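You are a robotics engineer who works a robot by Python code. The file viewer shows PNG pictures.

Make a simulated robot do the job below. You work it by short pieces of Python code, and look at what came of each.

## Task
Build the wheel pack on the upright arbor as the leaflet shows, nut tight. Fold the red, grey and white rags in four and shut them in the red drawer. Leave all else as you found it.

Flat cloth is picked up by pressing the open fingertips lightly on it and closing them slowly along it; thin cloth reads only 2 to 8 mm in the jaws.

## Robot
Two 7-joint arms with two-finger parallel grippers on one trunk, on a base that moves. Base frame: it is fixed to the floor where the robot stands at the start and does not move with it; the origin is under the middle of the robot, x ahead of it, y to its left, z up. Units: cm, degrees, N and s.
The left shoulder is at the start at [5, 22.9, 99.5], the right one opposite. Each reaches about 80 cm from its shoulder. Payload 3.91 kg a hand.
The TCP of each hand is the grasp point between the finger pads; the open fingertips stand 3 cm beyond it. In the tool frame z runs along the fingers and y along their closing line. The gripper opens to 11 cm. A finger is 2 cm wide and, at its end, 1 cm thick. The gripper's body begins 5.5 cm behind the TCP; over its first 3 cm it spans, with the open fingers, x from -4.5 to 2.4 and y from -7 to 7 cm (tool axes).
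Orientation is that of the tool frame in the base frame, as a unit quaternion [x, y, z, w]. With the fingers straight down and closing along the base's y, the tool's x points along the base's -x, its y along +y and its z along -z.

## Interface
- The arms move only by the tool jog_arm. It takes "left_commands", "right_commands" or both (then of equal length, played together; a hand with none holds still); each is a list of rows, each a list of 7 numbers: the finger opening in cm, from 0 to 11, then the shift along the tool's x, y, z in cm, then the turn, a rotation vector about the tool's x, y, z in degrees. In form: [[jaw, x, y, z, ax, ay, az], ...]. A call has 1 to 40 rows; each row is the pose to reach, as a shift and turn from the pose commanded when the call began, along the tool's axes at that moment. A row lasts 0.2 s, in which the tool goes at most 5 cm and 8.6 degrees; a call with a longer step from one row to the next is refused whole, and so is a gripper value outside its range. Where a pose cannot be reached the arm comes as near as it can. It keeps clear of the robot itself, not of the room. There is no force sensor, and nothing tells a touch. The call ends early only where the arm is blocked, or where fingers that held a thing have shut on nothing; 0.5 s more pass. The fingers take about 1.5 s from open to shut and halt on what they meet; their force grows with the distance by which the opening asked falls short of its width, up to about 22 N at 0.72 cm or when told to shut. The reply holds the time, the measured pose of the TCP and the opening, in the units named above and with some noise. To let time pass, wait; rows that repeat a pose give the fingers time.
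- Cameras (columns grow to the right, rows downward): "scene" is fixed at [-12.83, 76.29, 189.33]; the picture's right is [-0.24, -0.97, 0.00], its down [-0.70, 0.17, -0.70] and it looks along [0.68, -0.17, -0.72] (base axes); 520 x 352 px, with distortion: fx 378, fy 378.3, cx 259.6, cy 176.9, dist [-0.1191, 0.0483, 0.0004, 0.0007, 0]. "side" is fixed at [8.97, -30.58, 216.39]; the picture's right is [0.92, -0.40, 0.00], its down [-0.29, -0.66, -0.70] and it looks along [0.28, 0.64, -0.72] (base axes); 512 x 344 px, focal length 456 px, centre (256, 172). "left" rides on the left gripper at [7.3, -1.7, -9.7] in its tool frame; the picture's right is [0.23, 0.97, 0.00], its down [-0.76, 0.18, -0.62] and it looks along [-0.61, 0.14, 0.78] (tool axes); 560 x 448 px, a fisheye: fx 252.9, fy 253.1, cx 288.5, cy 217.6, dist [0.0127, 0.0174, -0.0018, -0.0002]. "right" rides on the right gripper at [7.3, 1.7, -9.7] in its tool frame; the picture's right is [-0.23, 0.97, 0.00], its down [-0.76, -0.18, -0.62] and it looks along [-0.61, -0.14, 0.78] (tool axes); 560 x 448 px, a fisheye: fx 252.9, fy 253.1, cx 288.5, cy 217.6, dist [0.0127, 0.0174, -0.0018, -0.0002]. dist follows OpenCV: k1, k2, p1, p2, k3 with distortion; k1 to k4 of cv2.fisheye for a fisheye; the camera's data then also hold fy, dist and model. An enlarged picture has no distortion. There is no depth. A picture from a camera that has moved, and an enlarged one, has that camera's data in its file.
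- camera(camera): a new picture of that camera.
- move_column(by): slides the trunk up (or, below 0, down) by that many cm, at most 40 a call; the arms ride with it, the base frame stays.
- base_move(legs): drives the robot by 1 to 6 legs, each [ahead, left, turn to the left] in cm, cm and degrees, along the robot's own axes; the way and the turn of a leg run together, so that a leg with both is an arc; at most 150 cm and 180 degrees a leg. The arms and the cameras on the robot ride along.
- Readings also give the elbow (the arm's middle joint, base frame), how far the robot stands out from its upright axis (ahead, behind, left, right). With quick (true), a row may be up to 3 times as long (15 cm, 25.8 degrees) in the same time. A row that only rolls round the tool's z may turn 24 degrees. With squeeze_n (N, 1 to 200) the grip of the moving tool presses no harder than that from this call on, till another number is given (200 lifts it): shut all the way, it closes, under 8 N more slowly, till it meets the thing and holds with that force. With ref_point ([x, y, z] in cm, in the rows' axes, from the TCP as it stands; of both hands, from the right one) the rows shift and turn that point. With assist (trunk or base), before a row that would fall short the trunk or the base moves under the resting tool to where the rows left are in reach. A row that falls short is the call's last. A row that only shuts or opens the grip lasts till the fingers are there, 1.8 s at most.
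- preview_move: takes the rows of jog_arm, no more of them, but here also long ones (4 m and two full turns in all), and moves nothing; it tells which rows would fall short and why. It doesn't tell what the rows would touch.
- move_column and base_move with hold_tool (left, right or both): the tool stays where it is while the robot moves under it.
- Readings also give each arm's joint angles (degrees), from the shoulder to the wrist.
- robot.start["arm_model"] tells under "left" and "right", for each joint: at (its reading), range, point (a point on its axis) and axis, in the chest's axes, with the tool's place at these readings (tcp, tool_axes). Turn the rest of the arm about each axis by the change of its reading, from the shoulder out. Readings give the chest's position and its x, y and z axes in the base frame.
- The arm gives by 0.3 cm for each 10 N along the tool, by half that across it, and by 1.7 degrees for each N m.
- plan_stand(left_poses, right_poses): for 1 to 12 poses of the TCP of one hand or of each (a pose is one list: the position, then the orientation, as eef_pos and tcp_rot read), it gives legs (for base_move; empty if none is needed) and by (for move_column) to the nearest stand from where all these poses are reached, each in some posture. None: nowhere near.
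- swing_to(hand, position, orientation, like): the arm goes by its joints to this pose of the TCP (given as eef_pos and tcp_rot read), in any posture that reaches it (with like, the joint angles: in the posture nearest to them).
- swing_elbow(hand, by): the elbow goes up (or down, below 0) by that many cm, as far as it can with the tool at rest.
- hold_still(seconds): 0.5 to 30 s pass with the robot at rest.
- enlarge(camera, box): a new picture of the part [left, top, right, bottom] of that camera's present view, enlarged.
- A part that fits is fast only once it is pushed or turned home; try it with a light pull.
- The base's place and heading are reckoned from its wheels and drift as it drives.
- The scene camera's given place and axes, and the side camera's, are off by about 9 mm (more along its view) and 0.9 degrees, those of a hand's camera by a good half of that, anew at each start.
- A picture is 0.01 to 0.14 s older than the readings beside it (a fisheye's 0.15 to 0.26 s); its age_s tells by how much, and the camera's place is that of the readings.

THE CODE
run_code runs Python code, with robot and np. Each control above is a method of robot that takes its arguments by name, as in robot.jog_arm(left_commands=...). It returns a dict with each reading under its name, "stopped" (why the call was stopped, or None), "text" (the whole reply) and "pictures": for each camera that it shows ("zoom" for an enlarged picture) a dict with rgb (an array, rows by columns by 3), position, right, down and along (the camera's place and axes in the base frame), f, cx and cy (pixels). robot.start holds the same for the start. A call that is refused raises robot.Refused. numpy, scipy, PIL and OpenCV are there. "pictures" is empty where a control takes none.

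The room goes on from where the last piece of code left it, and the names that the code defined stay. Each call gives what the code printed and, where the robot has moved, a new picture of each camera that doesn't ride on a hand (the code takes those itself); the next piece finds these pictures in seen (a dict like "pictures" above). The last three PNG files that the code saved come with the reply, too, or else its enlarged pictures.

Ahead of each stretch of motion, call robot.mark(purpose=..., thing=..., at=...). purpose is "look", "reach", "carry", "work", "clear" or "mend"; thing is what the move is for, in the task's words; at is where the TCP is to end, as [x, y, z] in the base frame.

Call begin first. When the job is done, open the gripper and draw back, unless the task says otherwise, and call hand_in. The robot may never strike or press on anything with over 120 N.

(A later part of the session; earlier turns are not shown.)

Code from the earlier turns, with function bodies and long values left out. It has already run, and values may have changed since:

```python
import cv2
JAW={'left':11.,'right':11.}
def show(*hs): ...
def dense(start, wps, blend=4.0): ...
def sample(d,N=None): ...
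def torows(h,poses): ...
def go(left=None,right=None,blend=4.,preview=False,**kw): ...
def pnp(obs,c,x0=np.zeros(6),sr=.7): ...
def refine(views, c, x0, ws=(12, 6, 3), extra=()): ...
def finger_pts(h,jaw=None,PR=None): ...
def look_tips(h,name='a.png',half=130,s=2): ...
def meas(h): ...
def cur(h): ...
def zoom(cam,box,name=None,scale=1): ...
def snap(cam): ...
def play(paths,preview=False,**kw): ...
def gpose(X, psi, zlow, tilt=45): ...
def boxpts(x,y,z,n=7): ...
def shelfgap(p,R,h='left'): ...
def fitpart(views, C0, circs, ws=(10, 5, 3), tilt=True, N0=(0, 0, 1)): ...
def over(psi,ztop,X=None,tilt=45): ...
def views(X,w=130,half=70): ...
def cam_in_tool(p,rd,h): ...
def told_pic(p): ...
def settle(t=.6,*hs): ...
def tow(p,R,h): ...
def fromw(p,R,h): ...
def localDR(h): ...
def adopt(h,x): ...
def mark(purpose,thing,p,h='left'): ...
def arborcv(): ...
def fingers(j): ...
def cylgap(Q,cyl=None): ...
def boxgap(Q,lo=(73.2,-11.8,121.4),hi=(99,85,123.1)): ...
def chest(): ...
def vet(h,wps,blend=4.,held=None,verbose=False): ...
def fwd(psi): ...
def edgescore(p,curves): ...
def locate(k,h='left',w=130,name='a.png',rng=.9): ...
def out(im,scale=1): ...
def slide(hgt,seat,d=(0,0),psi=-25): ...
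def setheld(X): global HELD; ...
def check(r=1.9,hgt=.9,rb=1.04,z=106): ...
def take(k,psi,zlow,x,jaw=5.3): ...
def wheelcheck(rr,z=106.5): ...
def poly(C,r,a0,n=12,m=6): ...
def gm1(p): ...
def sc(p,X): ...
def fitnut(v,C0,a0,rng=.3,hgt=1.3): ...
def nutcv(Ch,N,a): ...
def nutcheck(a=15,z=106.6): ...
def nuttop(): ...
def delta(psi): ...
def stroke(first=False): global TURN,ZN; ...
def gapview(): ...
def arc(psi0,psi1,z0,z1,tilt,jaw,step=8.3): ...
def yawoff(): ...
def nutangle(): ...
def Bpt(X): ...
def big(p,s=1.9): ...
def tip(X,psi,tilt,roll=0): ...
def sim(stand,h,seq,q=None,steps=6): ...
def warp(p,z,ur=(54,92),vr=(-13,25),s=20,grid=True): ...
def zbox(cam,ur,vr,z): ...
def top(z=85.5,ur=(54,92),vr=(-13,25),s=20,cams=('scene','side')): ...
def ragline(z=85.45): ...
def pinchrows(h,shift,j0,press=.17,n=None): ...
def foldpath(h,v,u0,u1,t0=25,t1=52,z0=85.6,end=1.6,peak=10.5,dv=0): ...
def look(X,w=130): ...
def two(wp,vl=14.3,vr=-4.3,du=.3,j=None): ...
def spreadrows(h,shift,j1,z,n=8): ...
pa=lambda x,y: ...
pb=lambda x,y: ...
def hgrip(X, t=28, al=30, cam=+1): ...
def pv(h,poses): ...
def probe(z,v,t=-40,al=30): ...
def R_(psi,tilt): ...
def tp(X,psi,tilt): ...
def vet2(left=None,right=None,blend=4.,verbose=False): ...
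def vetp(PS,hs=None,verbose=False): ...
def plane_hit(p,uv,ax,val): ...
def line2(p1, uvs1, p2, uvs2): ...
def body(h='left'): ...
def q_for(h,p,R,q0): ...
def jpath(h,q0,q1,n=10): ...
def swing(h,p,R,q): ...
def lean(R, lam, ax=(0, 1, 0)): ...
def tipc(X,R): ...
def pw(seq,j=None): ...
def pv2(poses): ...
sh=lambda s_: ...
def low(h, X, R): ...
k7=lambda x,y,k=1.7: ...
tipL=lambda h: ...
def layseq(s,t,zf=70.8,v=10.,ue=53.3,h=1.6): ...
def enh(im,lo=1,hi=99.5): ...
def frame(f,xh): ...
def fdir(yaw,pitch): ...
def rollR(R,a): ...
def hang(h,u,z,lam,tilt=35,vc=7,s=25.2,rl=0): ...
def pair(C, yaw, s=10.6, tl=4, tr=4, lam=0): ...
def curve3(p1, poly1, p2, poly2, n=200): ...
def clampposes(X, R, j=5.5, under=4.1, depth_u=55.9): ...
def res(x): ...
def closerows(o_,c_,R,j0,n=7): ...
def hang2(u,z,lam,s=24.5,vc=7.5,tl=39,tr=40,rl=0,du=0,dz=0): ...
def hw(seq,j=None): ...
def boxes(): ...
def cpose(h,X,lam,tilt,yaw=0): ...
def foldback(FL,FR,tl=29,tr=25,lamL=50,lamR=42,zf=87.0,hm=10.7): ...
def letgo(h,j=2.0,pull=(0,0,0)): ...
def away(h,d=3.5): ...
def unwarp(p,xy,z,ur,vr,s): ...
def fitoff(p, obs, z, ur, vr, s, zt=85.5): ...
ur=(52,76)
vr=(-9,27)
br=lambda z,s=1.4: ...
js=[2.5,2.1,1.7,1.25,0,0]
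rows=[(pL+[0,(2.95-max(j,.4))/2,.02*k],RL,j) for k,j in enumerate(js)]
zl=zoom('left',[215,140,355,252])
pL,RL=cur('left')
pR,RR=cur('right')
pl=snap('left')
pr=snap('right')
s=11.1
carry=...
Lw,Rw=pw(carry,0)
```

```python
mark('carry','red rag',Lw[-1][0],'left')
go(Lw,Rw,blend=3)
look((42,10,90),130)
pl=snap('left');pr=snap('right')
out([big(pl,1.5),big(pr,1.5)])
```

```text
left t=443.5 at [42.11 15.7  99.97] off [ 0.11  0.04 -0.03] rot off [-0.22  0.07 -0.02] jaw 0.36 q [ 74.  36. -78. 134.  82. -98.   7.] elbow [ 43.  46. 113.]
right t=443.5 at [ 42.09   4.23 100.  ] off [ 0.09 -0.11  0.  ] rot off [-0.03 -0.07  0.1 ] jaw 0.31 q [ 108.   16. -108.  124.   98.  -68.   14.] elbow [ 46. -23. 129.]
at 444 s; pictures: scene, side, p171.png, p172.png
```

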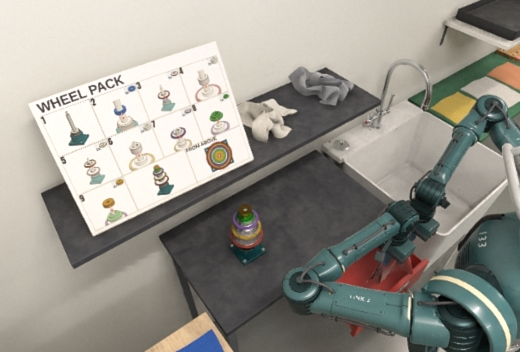

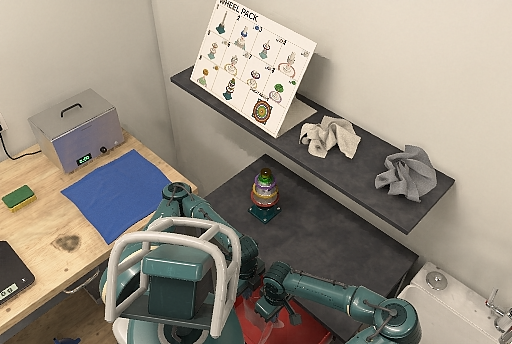

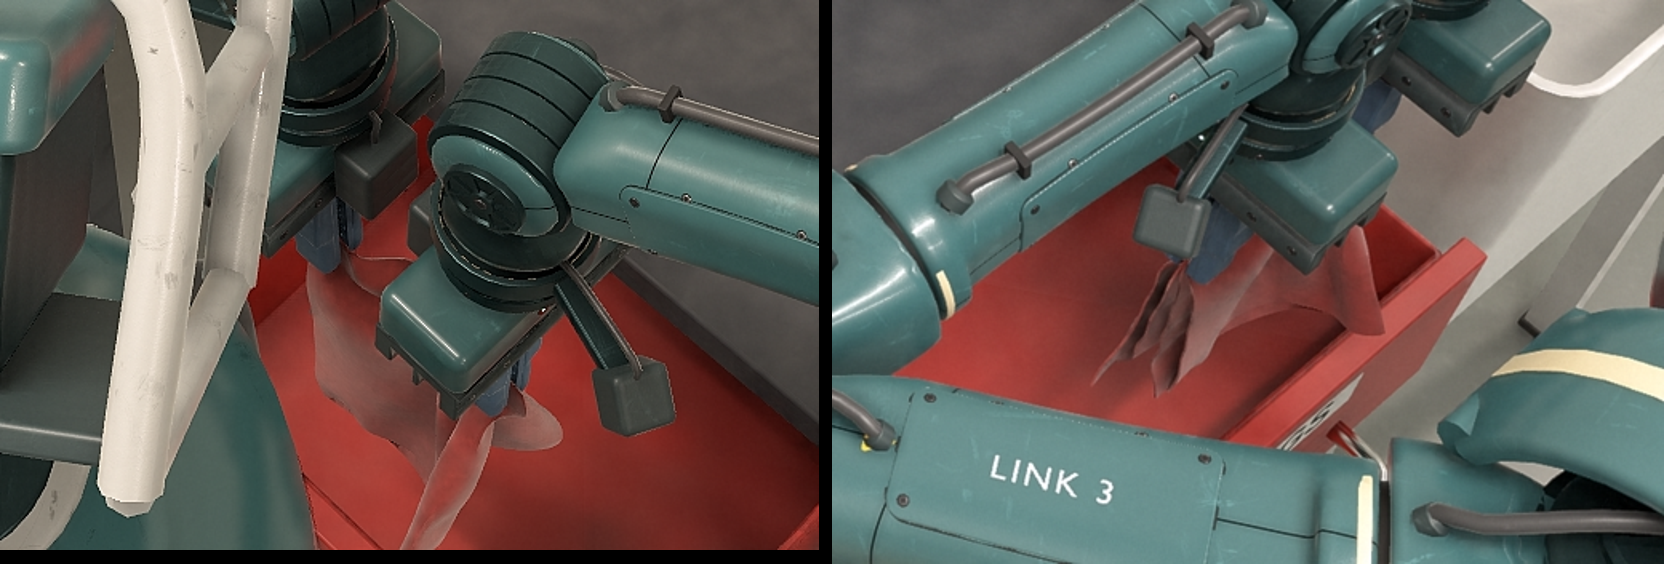

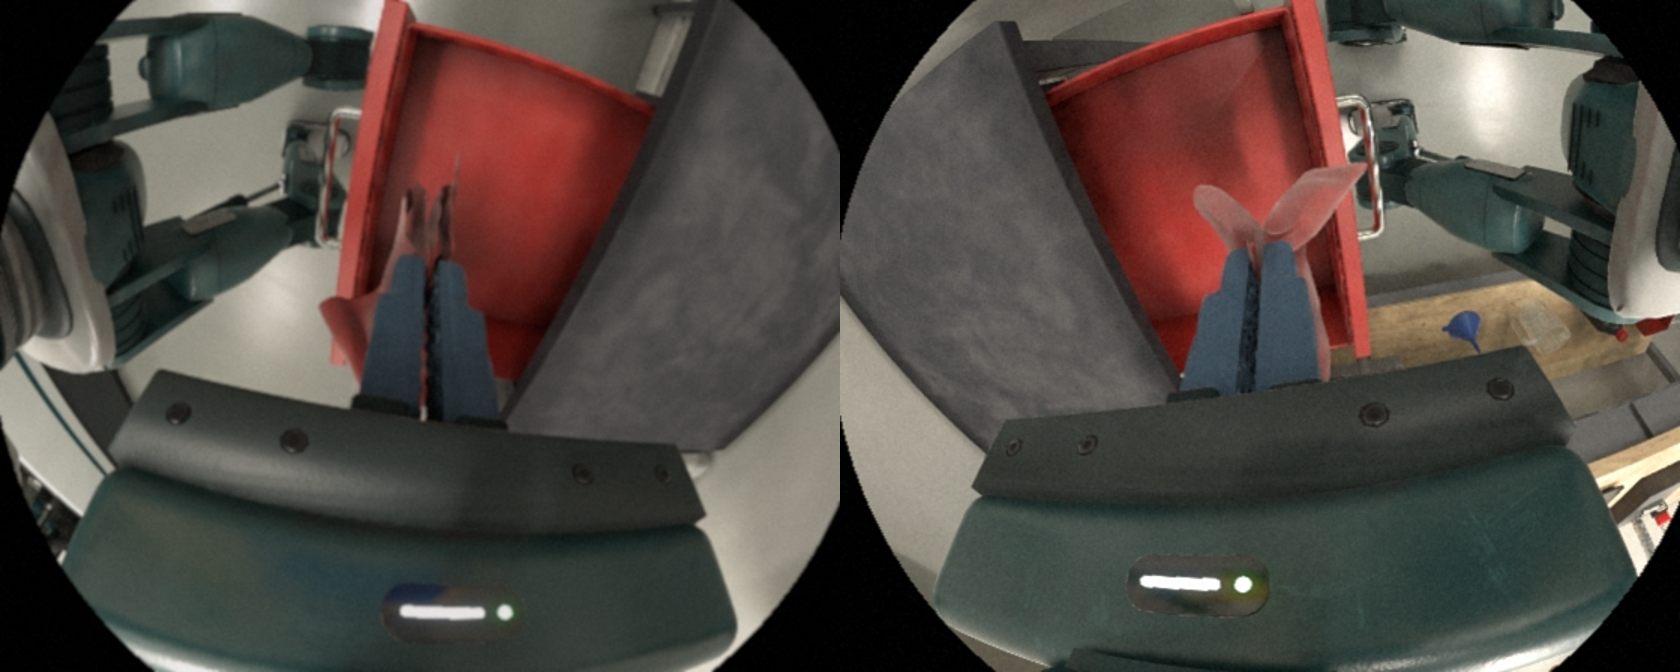

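```python
L2,R2=pw(layseq(10.8,2.0),0)
vet2(L2,R2,blend=3)
ds={h:dense((*cur(h),JAW[h]),w,3) for h,w in(('left',L2),('right',R2))}
N=max(int(np.ceil(d['t'][-1])) for d in ds.values())
txt=robot.preview_move(**{h+'_commands':torows(h,sample(d,N)) for h,d in ds.items()})['text'];print(txt)
if 'every row' in txt:
    mark('carry','red rag',L2[-1][0],'left')
    go(L2,R2,blend=3)
    look((47,10,72),130)
    pl=snap('left');pr=snap('right')
    out([big(pl,1.5),big(pr,1.5)])
```

```text
left 27 rows {'ik': (-0.0, 26), 'table': (1.0, 26), 'front.f': (2.5, 11), 'sideL': (1.3, 26)} q range [ 52.  32. -98. 103.  30. -98.  -8.] [ 74.  37. -78. 134.  93. -69.   9.]
right 27 rows {'ik': (-0.0, 26), 'table': (1.0, 26), 'front.f': (2.5, 11), 'sideR': (1.3, 26)} q range [  80.    4. -132.   95.   47.  -68.    7.] [ 108.   16. -106.  124.  109.  -52.   26.]
hand-hand 2.5 at row 11
every row is in reach
left t=450.1 at [52.36 15.47 75.2 ] off [ 0.08 -0.04 -0.02] rot off [-0.19  0.23 -0.25] jaw 0.36 q [ 52.  32. -98. 102.  30. -68.  -3.] elbow [ 39.  44. 103.]
right t=450.1 at [52.23  4.5  75.25] off [-0.04  0.    0.03] rot off [-0.08  0.26  0.  ] jaw 0.31 q [  75.    8. -126.   95.   45.  -58.   21.] elbow [ 47. -19. 111.]
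at 450 s; pictures: scene, side, p173.png, p174.png
```

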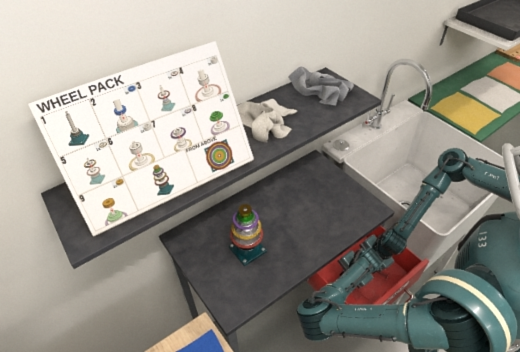

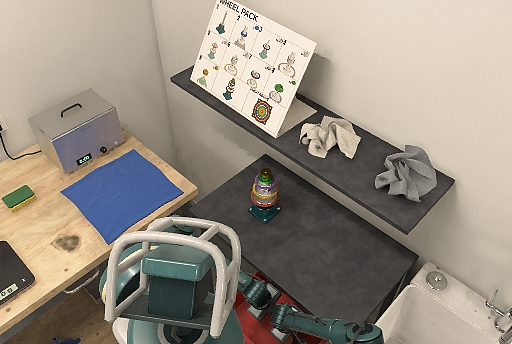

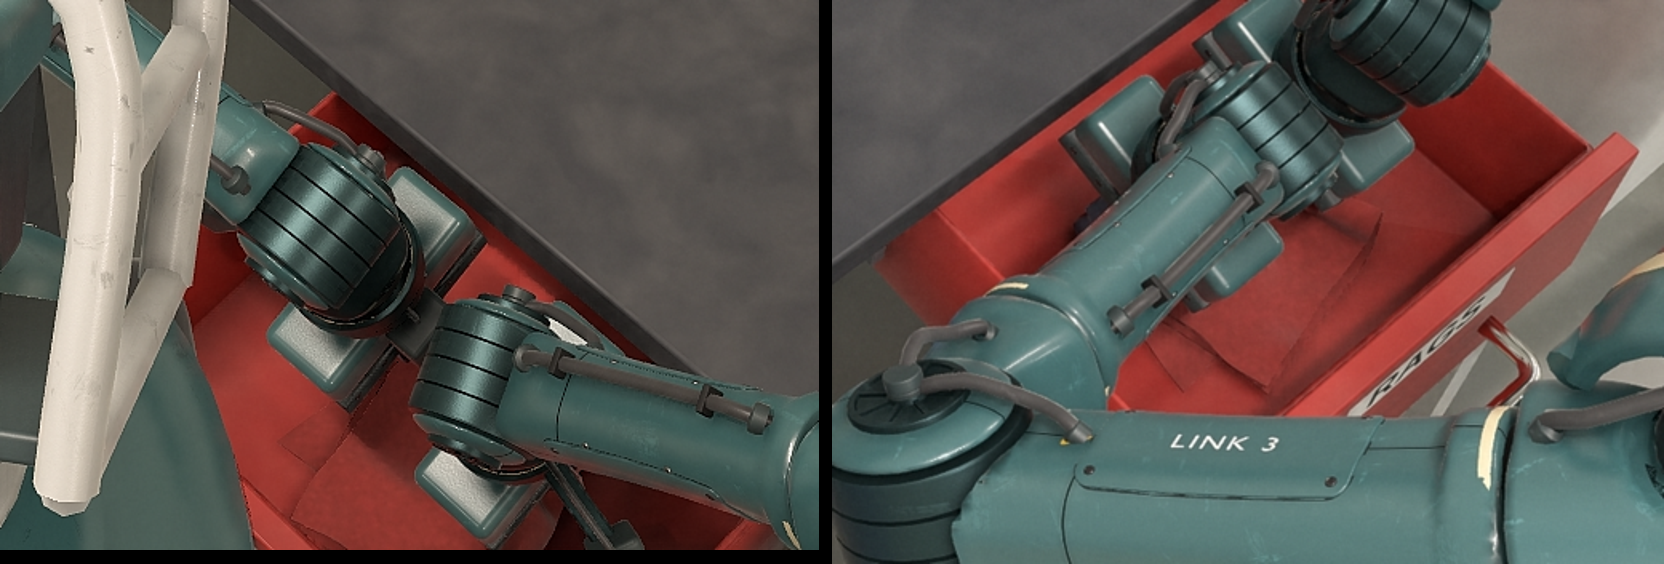

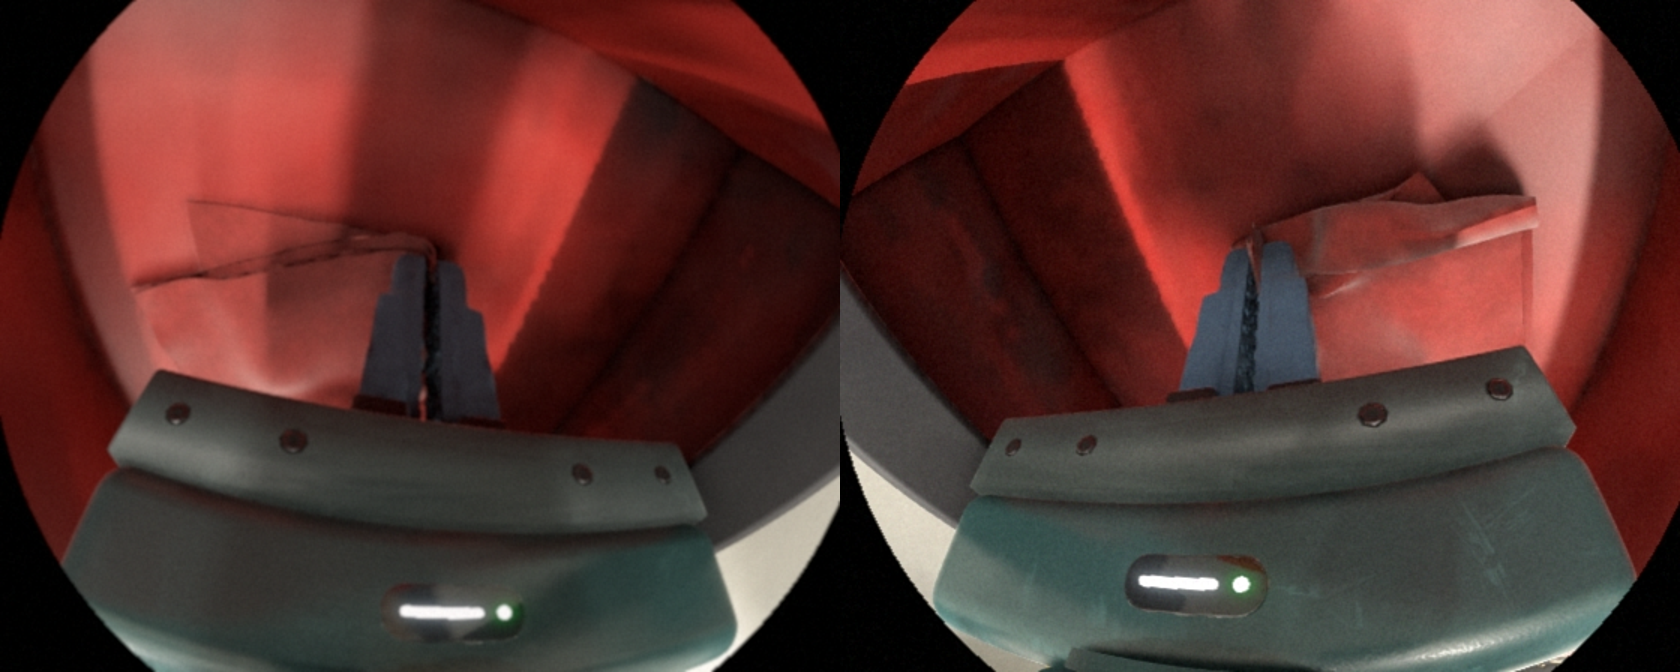

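```python
ur=(36,58);vr=(-4,24)
sce=zbox('scene',ur,vr,71);sid=zbox('side',ur,vr,71)
def en2(im):
    lab=cv2.cvtColor(im,cv2.COLOR_RGB2LAB);cl=cv2.createCLAHE(3.0,(4,4));lab[...,0]=cl.apply(lab[...,0]);return cv2.cvtColor(lab,cv2.COLOR_LAB2RGB)
out([en2(warp(pl,70.7,ur,vr,29)),en2(warp(pr,71,ur,vr,29)),en2(warp(sce,71.1,ur,vr,29)),en2(warp(sid,71.1,ur,vr,29))])
```

```text
at 450 s; pictures: p175.png
```

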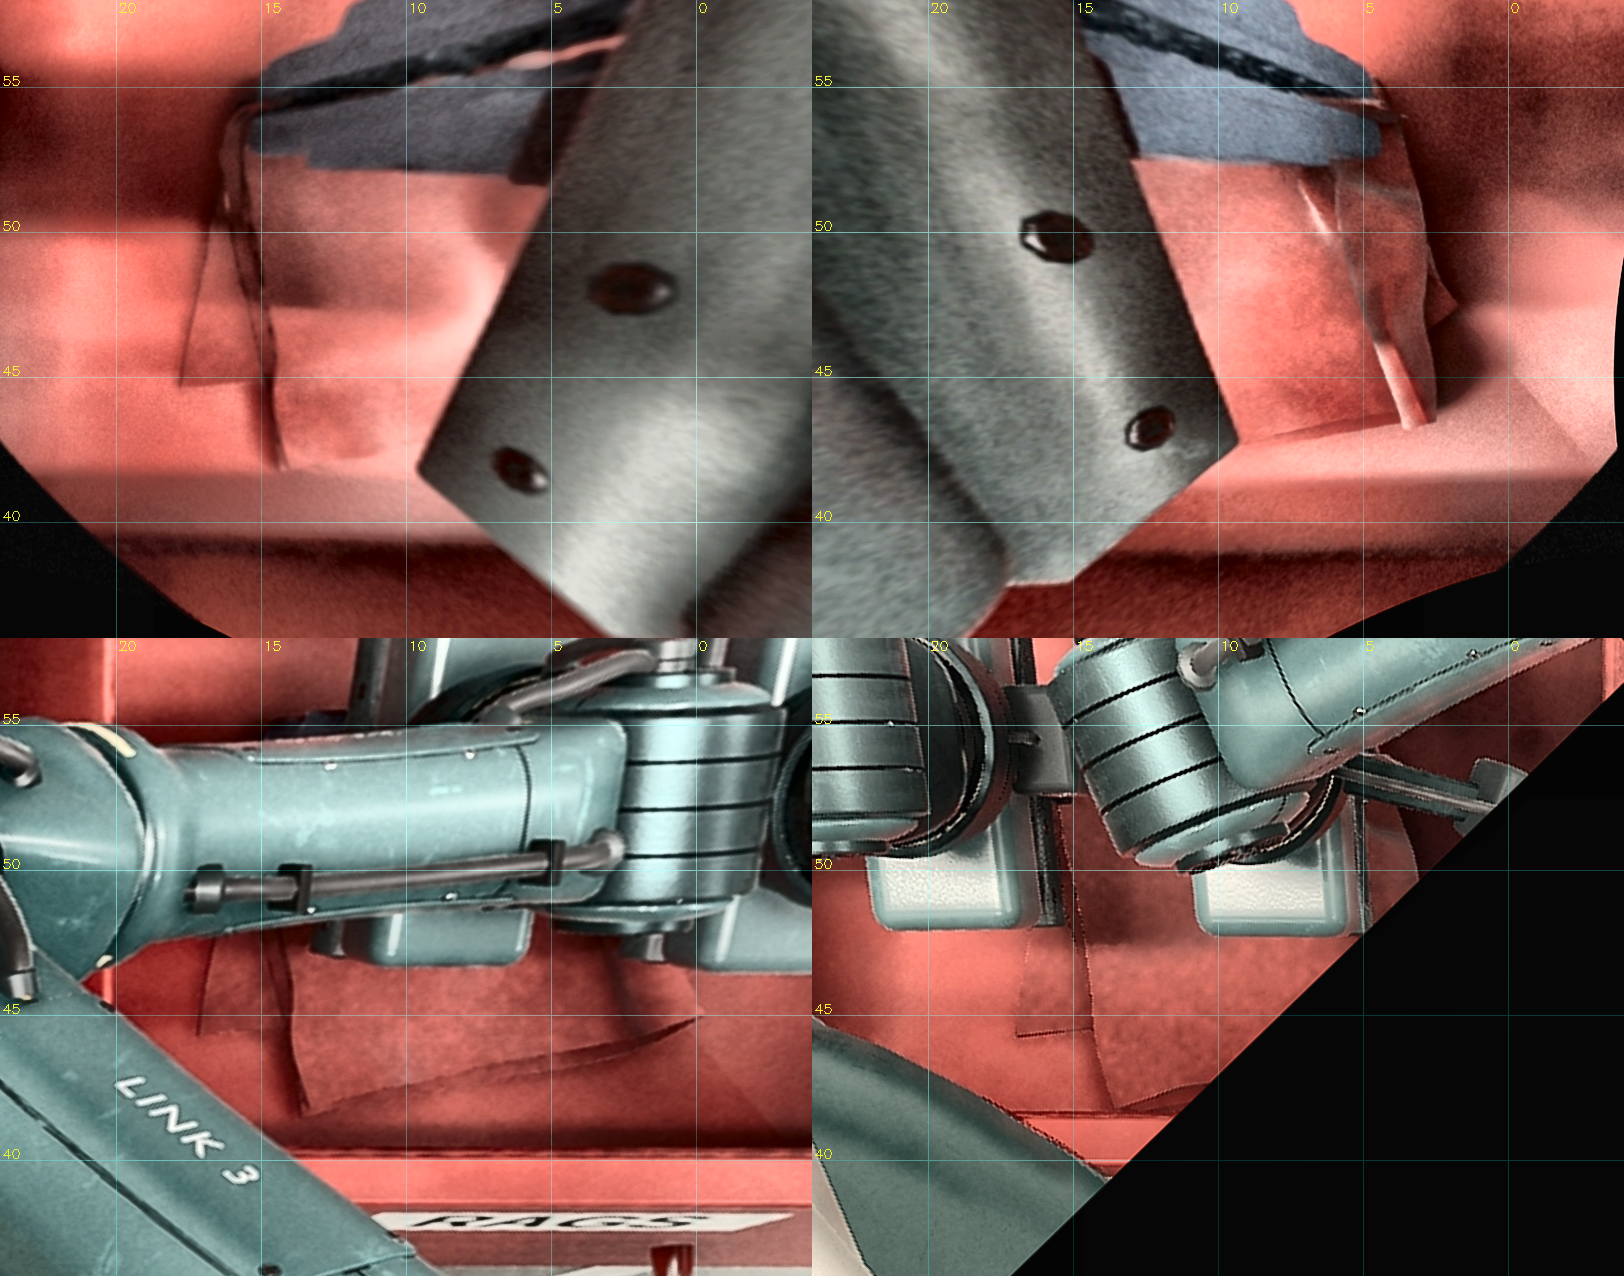

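```python
zr=zoom('right',[250,70,490,262]);zl=zoom('left',[70,90,310,282])
out([en2(cv2.resize(zl['rgb'],None,fx=1.48,fy=1.48)),en2(cv2.resize(zr['rgb'],None,fx=1.48,fy=1.48))])
```

```text
at 450 s; pictures: p176.png
```

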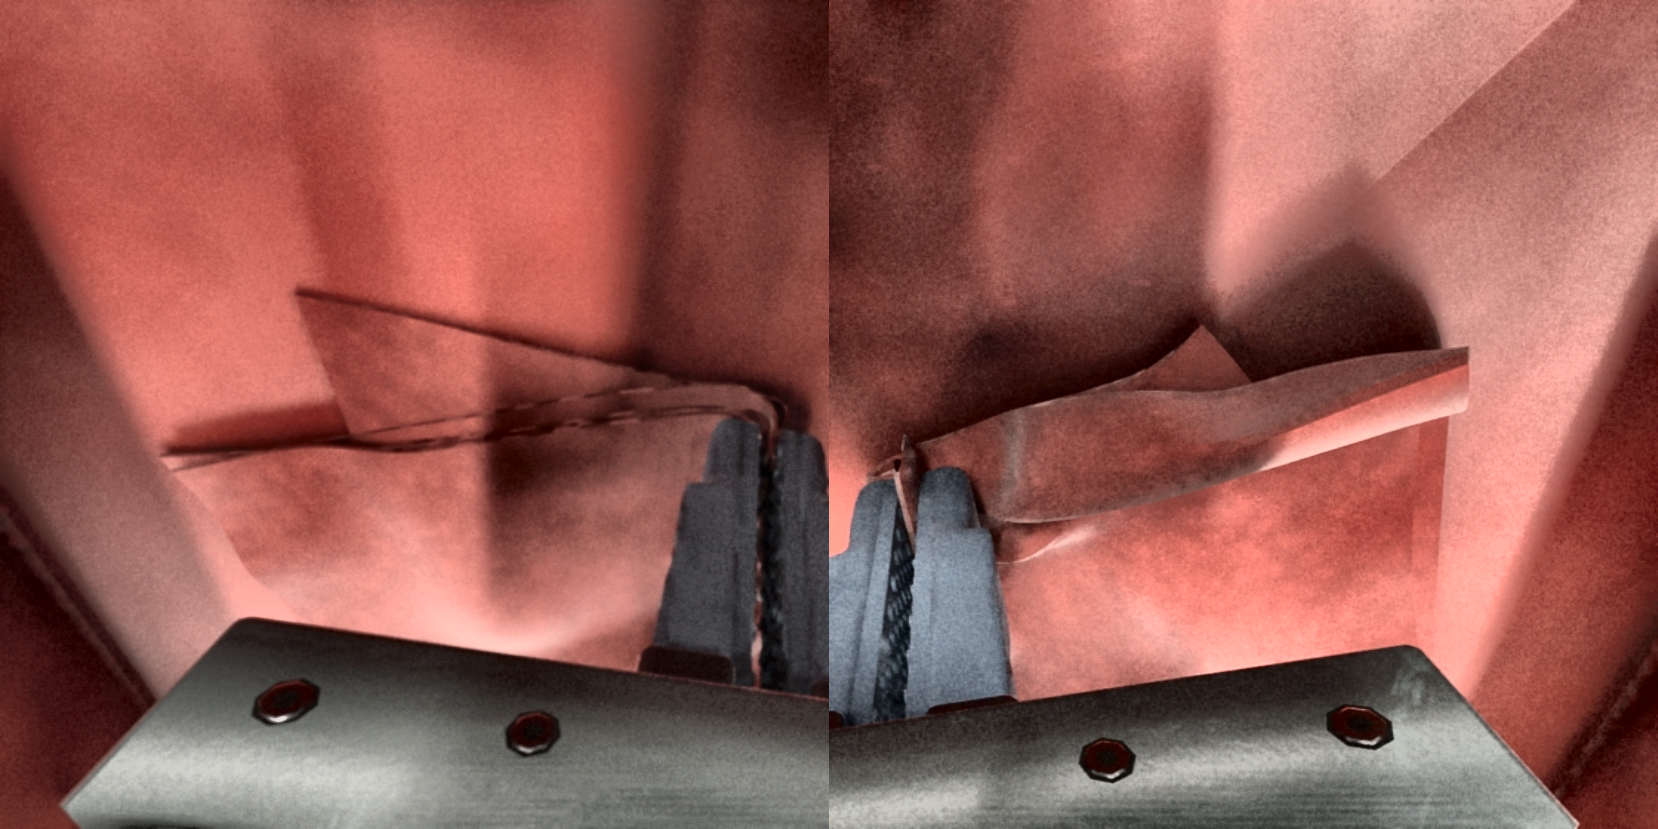

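```python
s2,t2=10.9,1.6
up=[(((51.3,10,76.3),-90,s2,t2,t2,19),1.6),(((47.0,10,81.5),-90,s2,t2,t2,8),2.0),(((42.5,10,84.5),-90,s2,t2,t2,-3),2.0)]
L2,R2=pw(up,0);vet2(L2,R2,blend=3)
mark('mend','red rag',L2[-1][0],'left')
go(L2,R2,blend=3)
pl=snap('left');pr=snap('right')
out([en2(cv2.resize(pl['rgb'],None,fx=1.48,fy=1.48)),en2(cv2.resize(pr['rgb'],None,fx=1.48,fy=1.48))])
look((42,10,78),110)
```

```text
left 10 rows {'ik': (-0.0, 9), 'table': (1.4, 0), 'front.f': (3.7, 9), 'sideL': (2.0, 0)} q range [ 53.  32. -97. 105.  30. -89.  -2.] [ 60.  36. -88. 124.  64. -70.  -0.]
right 10 rows {'ik': (-0.0, 9), 'table': (1.4, 0), 'front.f': (3.7, 9), 'sideR': (2.0, 0)} q range [  76.    9. -126.   97.   45.  -67.   12.] [  87.   15. -114.  115.   79.  -60.   23.]
hand-hand 2.4 at row 2
left t=452.6 at [42.7  15.56 87.51] off [0.04 0.03 0.02] rot off [-0.16 -0.05  0.04] jaw 0.36 q [ 60.  36. -88. 124.  64. -88.  -1.] elbow [ 40.  46. 107.]
right t=452.6 at [42.7   4.46 87.55] off [ 0.04 -0.    0.06] rot off [0.04 0.14 0.24] jaw 0.31 q [  87.   15. -113.  115.   79.  -68.   12.] elbow [ 48. -23. 117.]
at 453 s; pictures: scene, side, p177.png, p178.png
```

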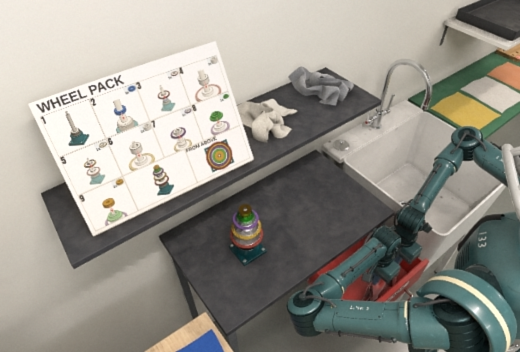

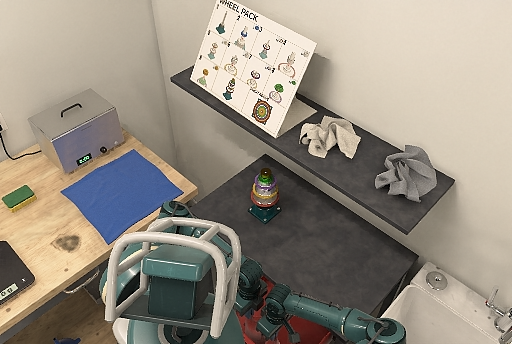

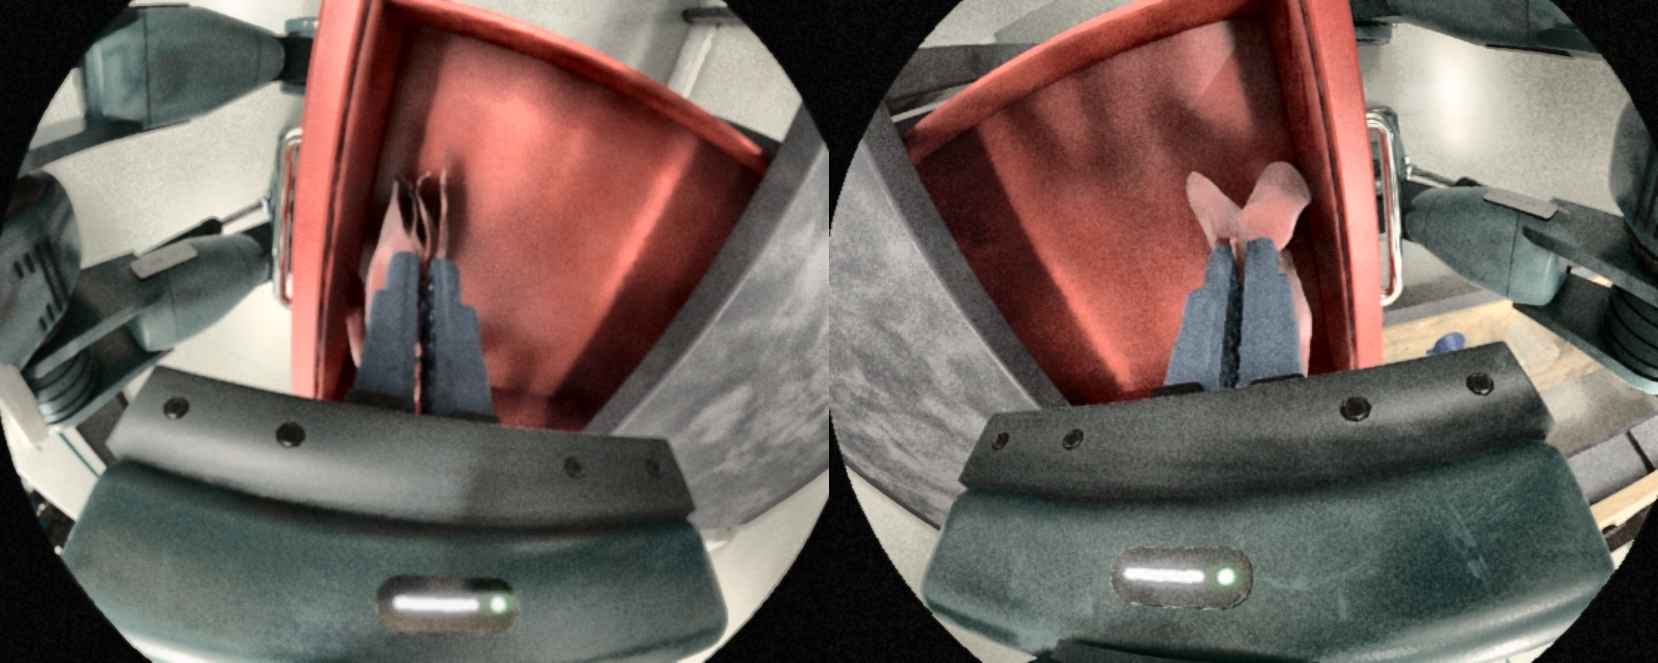

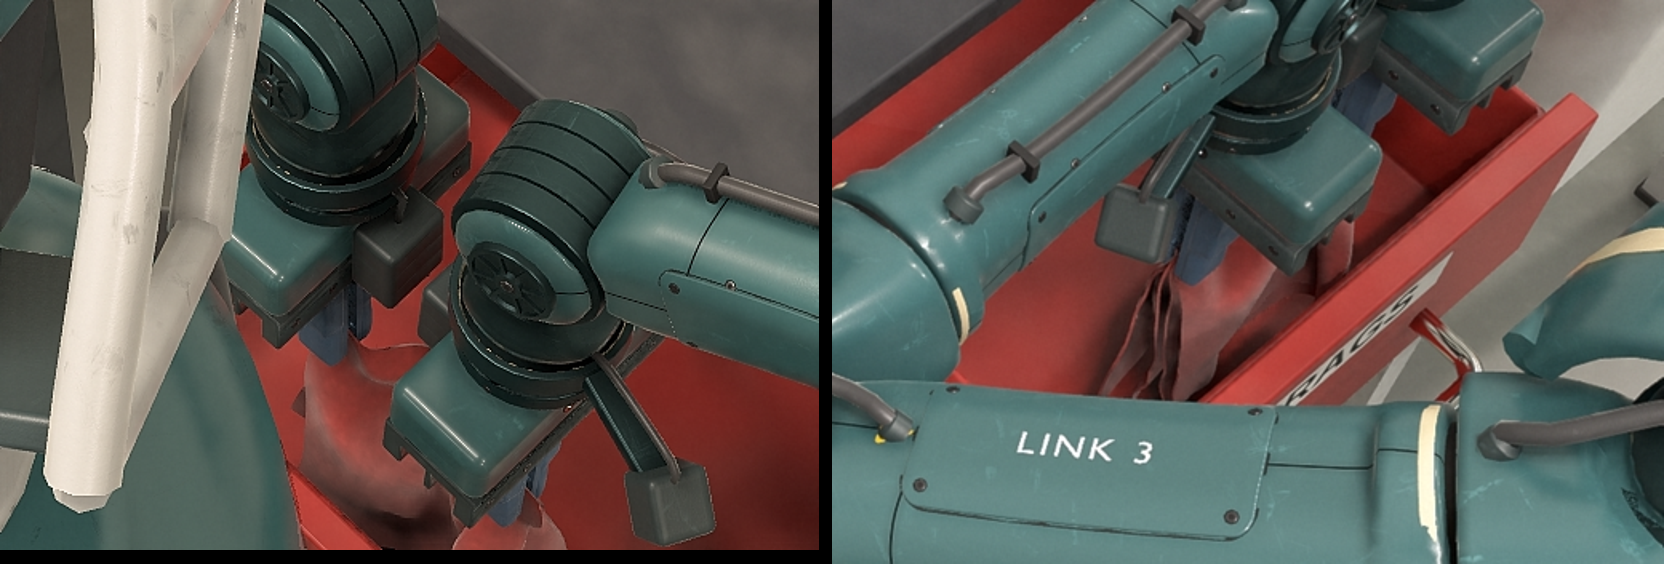

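```python
def layarc(s,t,zf=70.8,v=10.1,dv=3.6,ue=53.5):
    return [(((41,v-dv,zf+12.6),-90,s,t,t,-3),1.6),(((44.5,v-dv*.78,zf+10.6),-90,s,t,t,4),1.5),(((48,v-dv*.5,zf+8.8),-90,s,t,t,12),1.5),(((51,v-dv*.22,zf+6.2),-90,s,t,t,20),1.4),(((ue-.6,v-dv*.05,zf+3.4),-90,s,t,t,23),1.1),(((ue,v,zf+1.7),-90,s,t,t,22),.9)]
L2,R2=pw(layarc(10.9,1.6),0);vet2(L2,R2,blend=2)
def okp(L,Rr,blend):
    ds={h:dense((*cur(h),JAW[h]),w,blend) for h,w in(('left',L),('right',Rr)) if w}
    N=max(int(np.ceil(d['t'][-1])) for d in ds.values());N=min(N,40)
    txt=robot.preview_move(**{h+'_commands':torows(h,sample(d,N)) for h,d in ds.items()})['text'];print(txt);return 'every row' in txt
okp(L2,R2,2)
```

```text
left 17 rows {'ik': (-0.0, 16), 'table': (1.1, 16), 'front.f': (2.3, 2), 'sideL': (1.2, 16)} q range [  53.   30. -100.  103.   27.  -89.    0.] [ 60.  34. -89. 123.  64. -69.   3.]
right 17 rows {'ik': (-0.0, 16), 'table': (1.1, 16), 'front.f': (2.3, 2), 'sideR': (1.3, 16)} q range [  75.    8. -125.   95.   41.  -67.   13.] [  87.   20. -114.  120.   78.  -60.   24.]
hand-hand 2.4 at row 6
every row is in reach
at 454 s; pictures: scene, side
```

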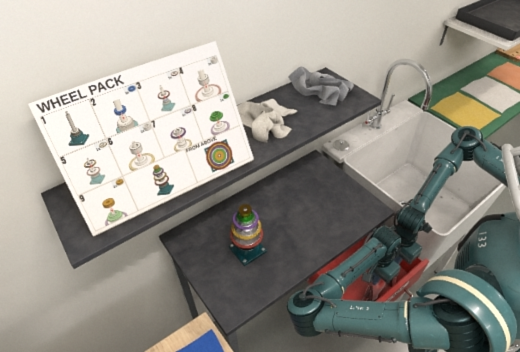

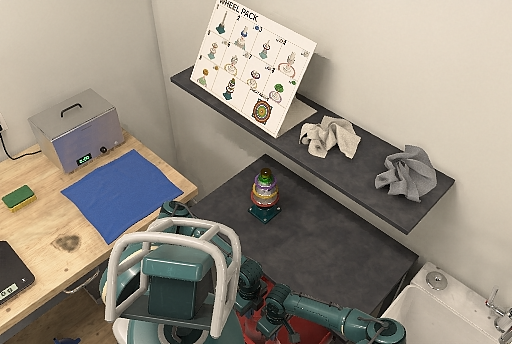

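```python
mark('carry','red rag',L2[-1][0],'left')
go(L2,R2,blend=2)
def drawerview(zf=71.):
    pl=snap('left');pr=snap('right');ur=(36,58);vr=(-4,24)
    sce=zbox('scene',ur,vr,zf);sid=zbox('side',ur,vr,zf)
    out([en2(warp(pl,zf-.3,ur,vr,29)),en2(warp(pr,zf,ur,vr,29)),en2(warp(sce,zf+.1,ur,vr,29)),en2(warp(sid,zf+.1,ur,vr,29))])
drawerview()
zr=zoom('right',[250,70,490,262]);zl=zoom('left',[70,90,310,282])
out([en2(cv2.resize(zl['rgb'],None,fx=1.48,fy=1.48)),en2(cv2.resize(zr['rgb'],None,fx=1.48,fy=1.48))])
```

```text
left t=457.5 at [52.47 15.64 75.24] off [ 0.09  0.   -0.04] rot off [-0.19  0.02 -0.03] jaw 0.36 q [ 52.  32. -99. 103.  27. -68.  -0.] elbow [ 39.  44. 103.]
right t=457.5 at [52.42  4.53 75.26] off [ 0.04 -0.04 -0.02] rot off [-0.01  0.06 -0.11] jaw 0.31 q [  74.    8. -126.   95.   42.  -60.   22.] elbow [ 47. -19. 111.]
at 458 s; pictures: scene, side, p179.png, p180.png
```

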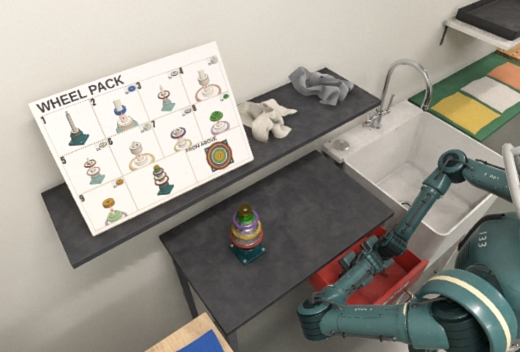

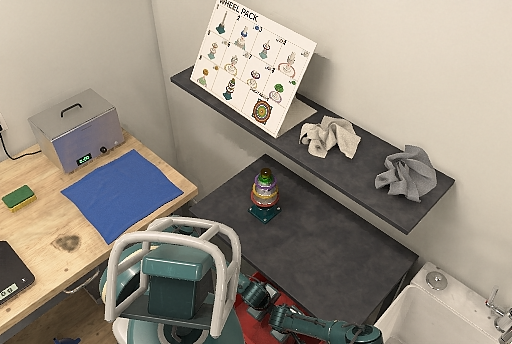

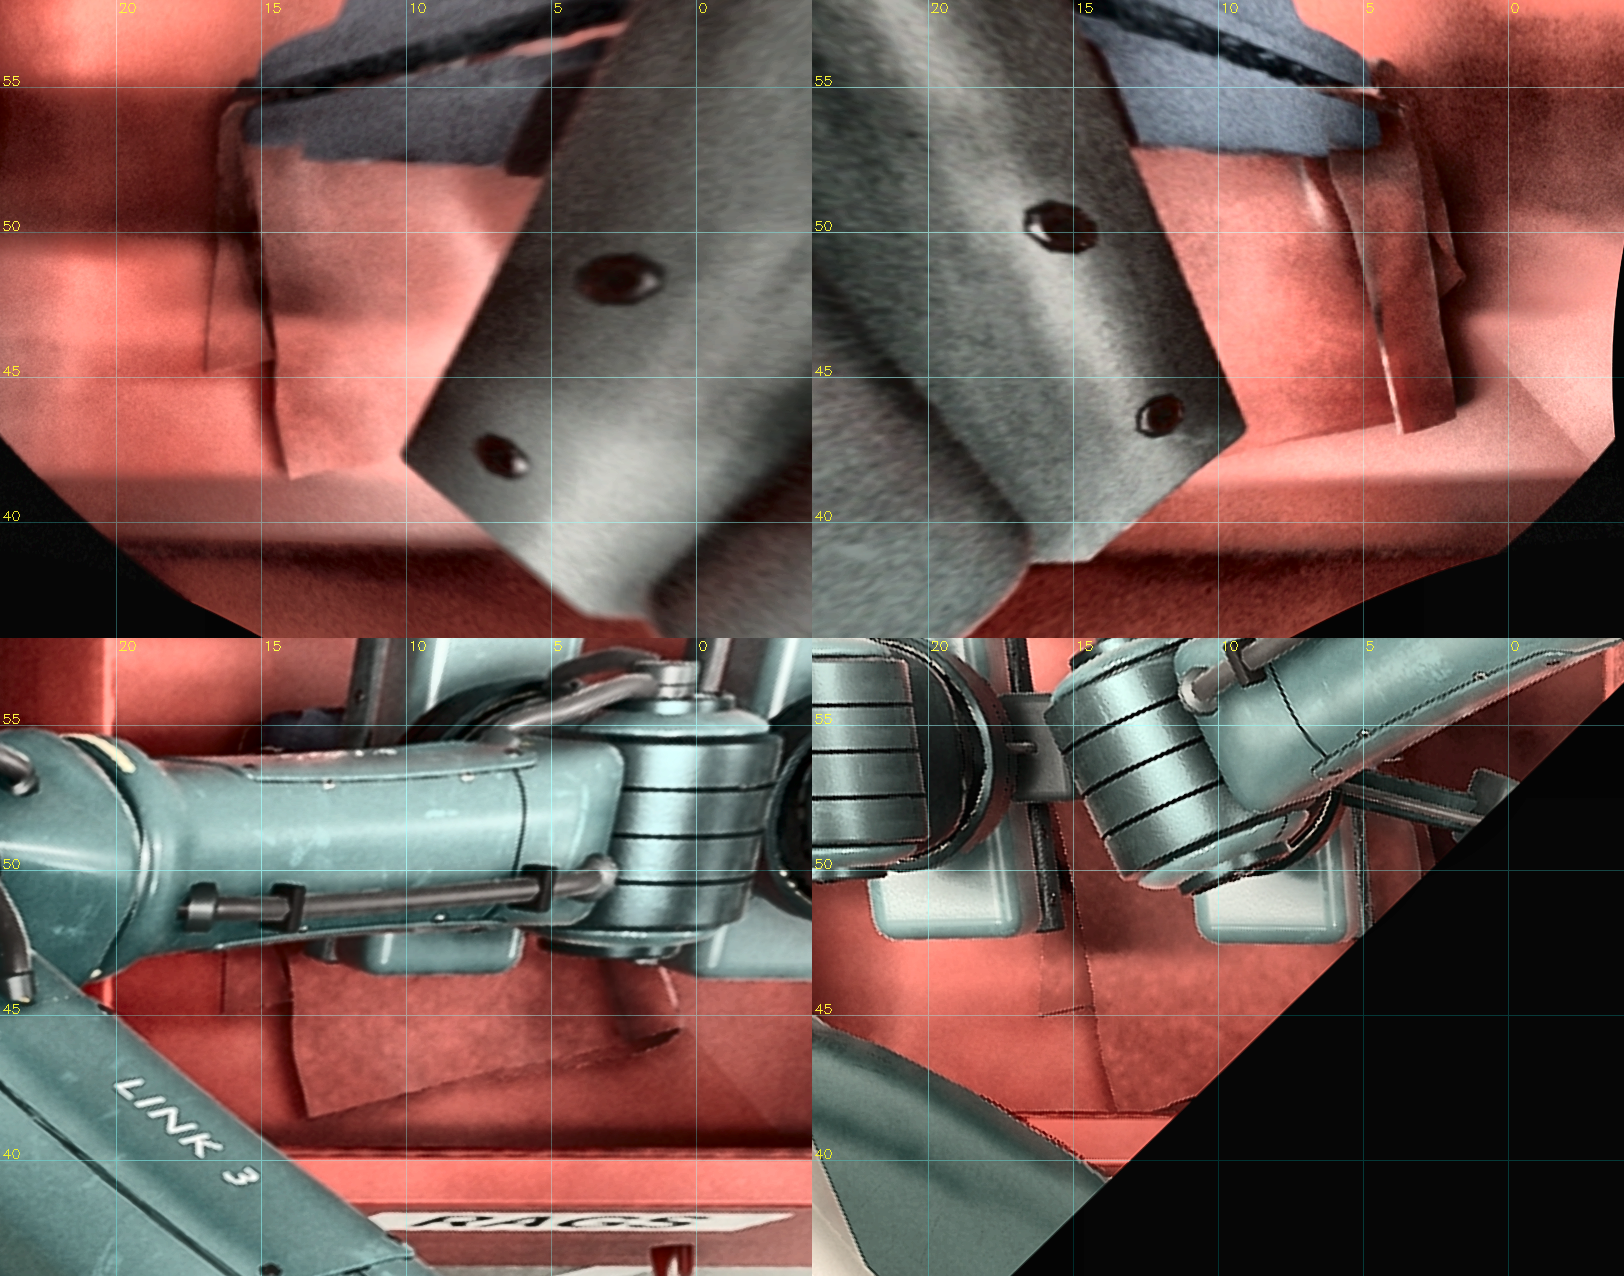

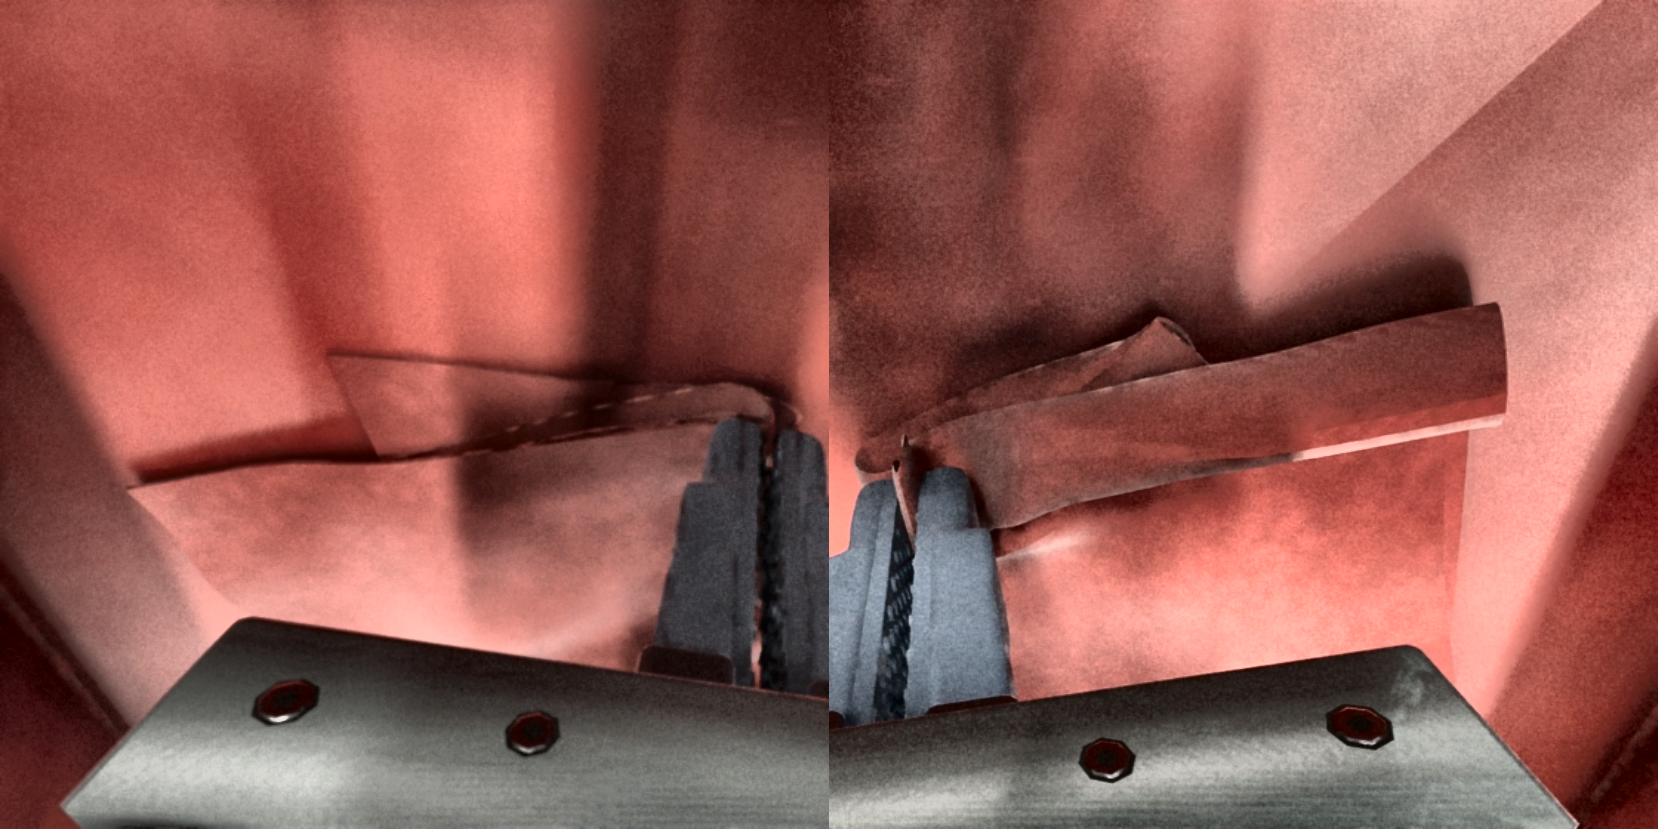

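```python
def layback(s,t,zf=70.8,v=10.1,ue=42.0,dv=0):
    return [(((54.5,v-dv,zf+13.2),-90,s,t,t,25),1.8),(((51,v-dv*.75,zf+10.8),-90,s,t,t,16),1.5),(((47.5,v-dv*.5,zf+8.8),-90,s,t,t,4),1.5),(((44.5,v-dv*.2,zf+6.2),-90,s,t,t,-12),1.4),(((ue+.6,v,zf+3.4),-90,s,t,t,-23),1.3),(((ue,v,zf+1.5),-90,s,t,t,-25),.9)]
seq=[(((53.9,10.1,77),-90,10.9,1.6,1.6,26),1.6)]+layback(10.9,1.6)
L2,R2=pw(seq,0);vet2(L2,R2,blend=[2,.6,2,2,2,2])
okp(L2,R2,[2,.6,2,2,2,2])
```

```text
left 29 rows {'ik': (-0.0, 28), 'table': (1.1, 0), 'table.f': (0.9, 6), 'front': (2.3, 28), 'front.f': (2.5, 28), 'sideL': (1.7, 28)} q range [ 51.  28. -98.  91.  25. -82. -25.] [ 61.  36. -91. 119.  78. -70.   1.]
right 29 rows {'ik': (-0.0, 28), 'table': (1.1, 0), 'table.f': (0.9, 6), 'front': (2.3, 28), 'front.f': (2.5, 28), 'sideR': (1.7, 28)} q range [  68.    8. -125.   83.   41.  -69.  -20.] [  87.   13. -114.  110.   97.  -62.   26.]
hand-hand 2.4 at row 4
every row is in reach
at 458 s; pictures: scene, side
```

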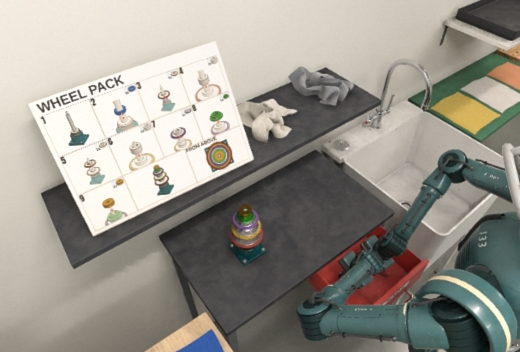

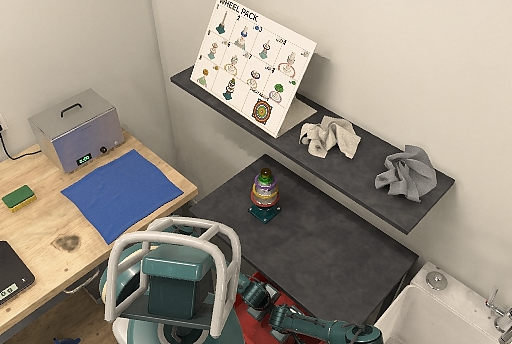

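```python
mark('mend','red rag',L2[-1][0],'left')
go(L2,R2,blend=[2,.6,2,2,2,2])
drawerview()
pl=snap('left');pr=snap('right')
out([en2(cv2.resize(pl['rgb'],None,fx=1.48,fy=1.48)),en2(cv2.resize(pr['rgb'],None,fx=1.48,fy=1.48))])
```

```text
left t=464.1 at [43.34 15.59 75.07] off [ 0.08 -0.05  0.05] rot off [-0.17 -0.14 -0.16] jaw 0.36 q [ 51.  28. -92.  91.  78. -80. -25.] elbow [ 39.  42. 102.]
right t=464.1 at [43.28  4.58 75.05] off [0.01 0.01 0.03] rot off [-0.25 -0.01  0.07] jaw 0.31 q [  68.   10. -114.   83.   96.  -66.  -20.] elbow [ 46. -20. 107.]
at 464 s; pictures: scene, side, p181.png, p182.png
```

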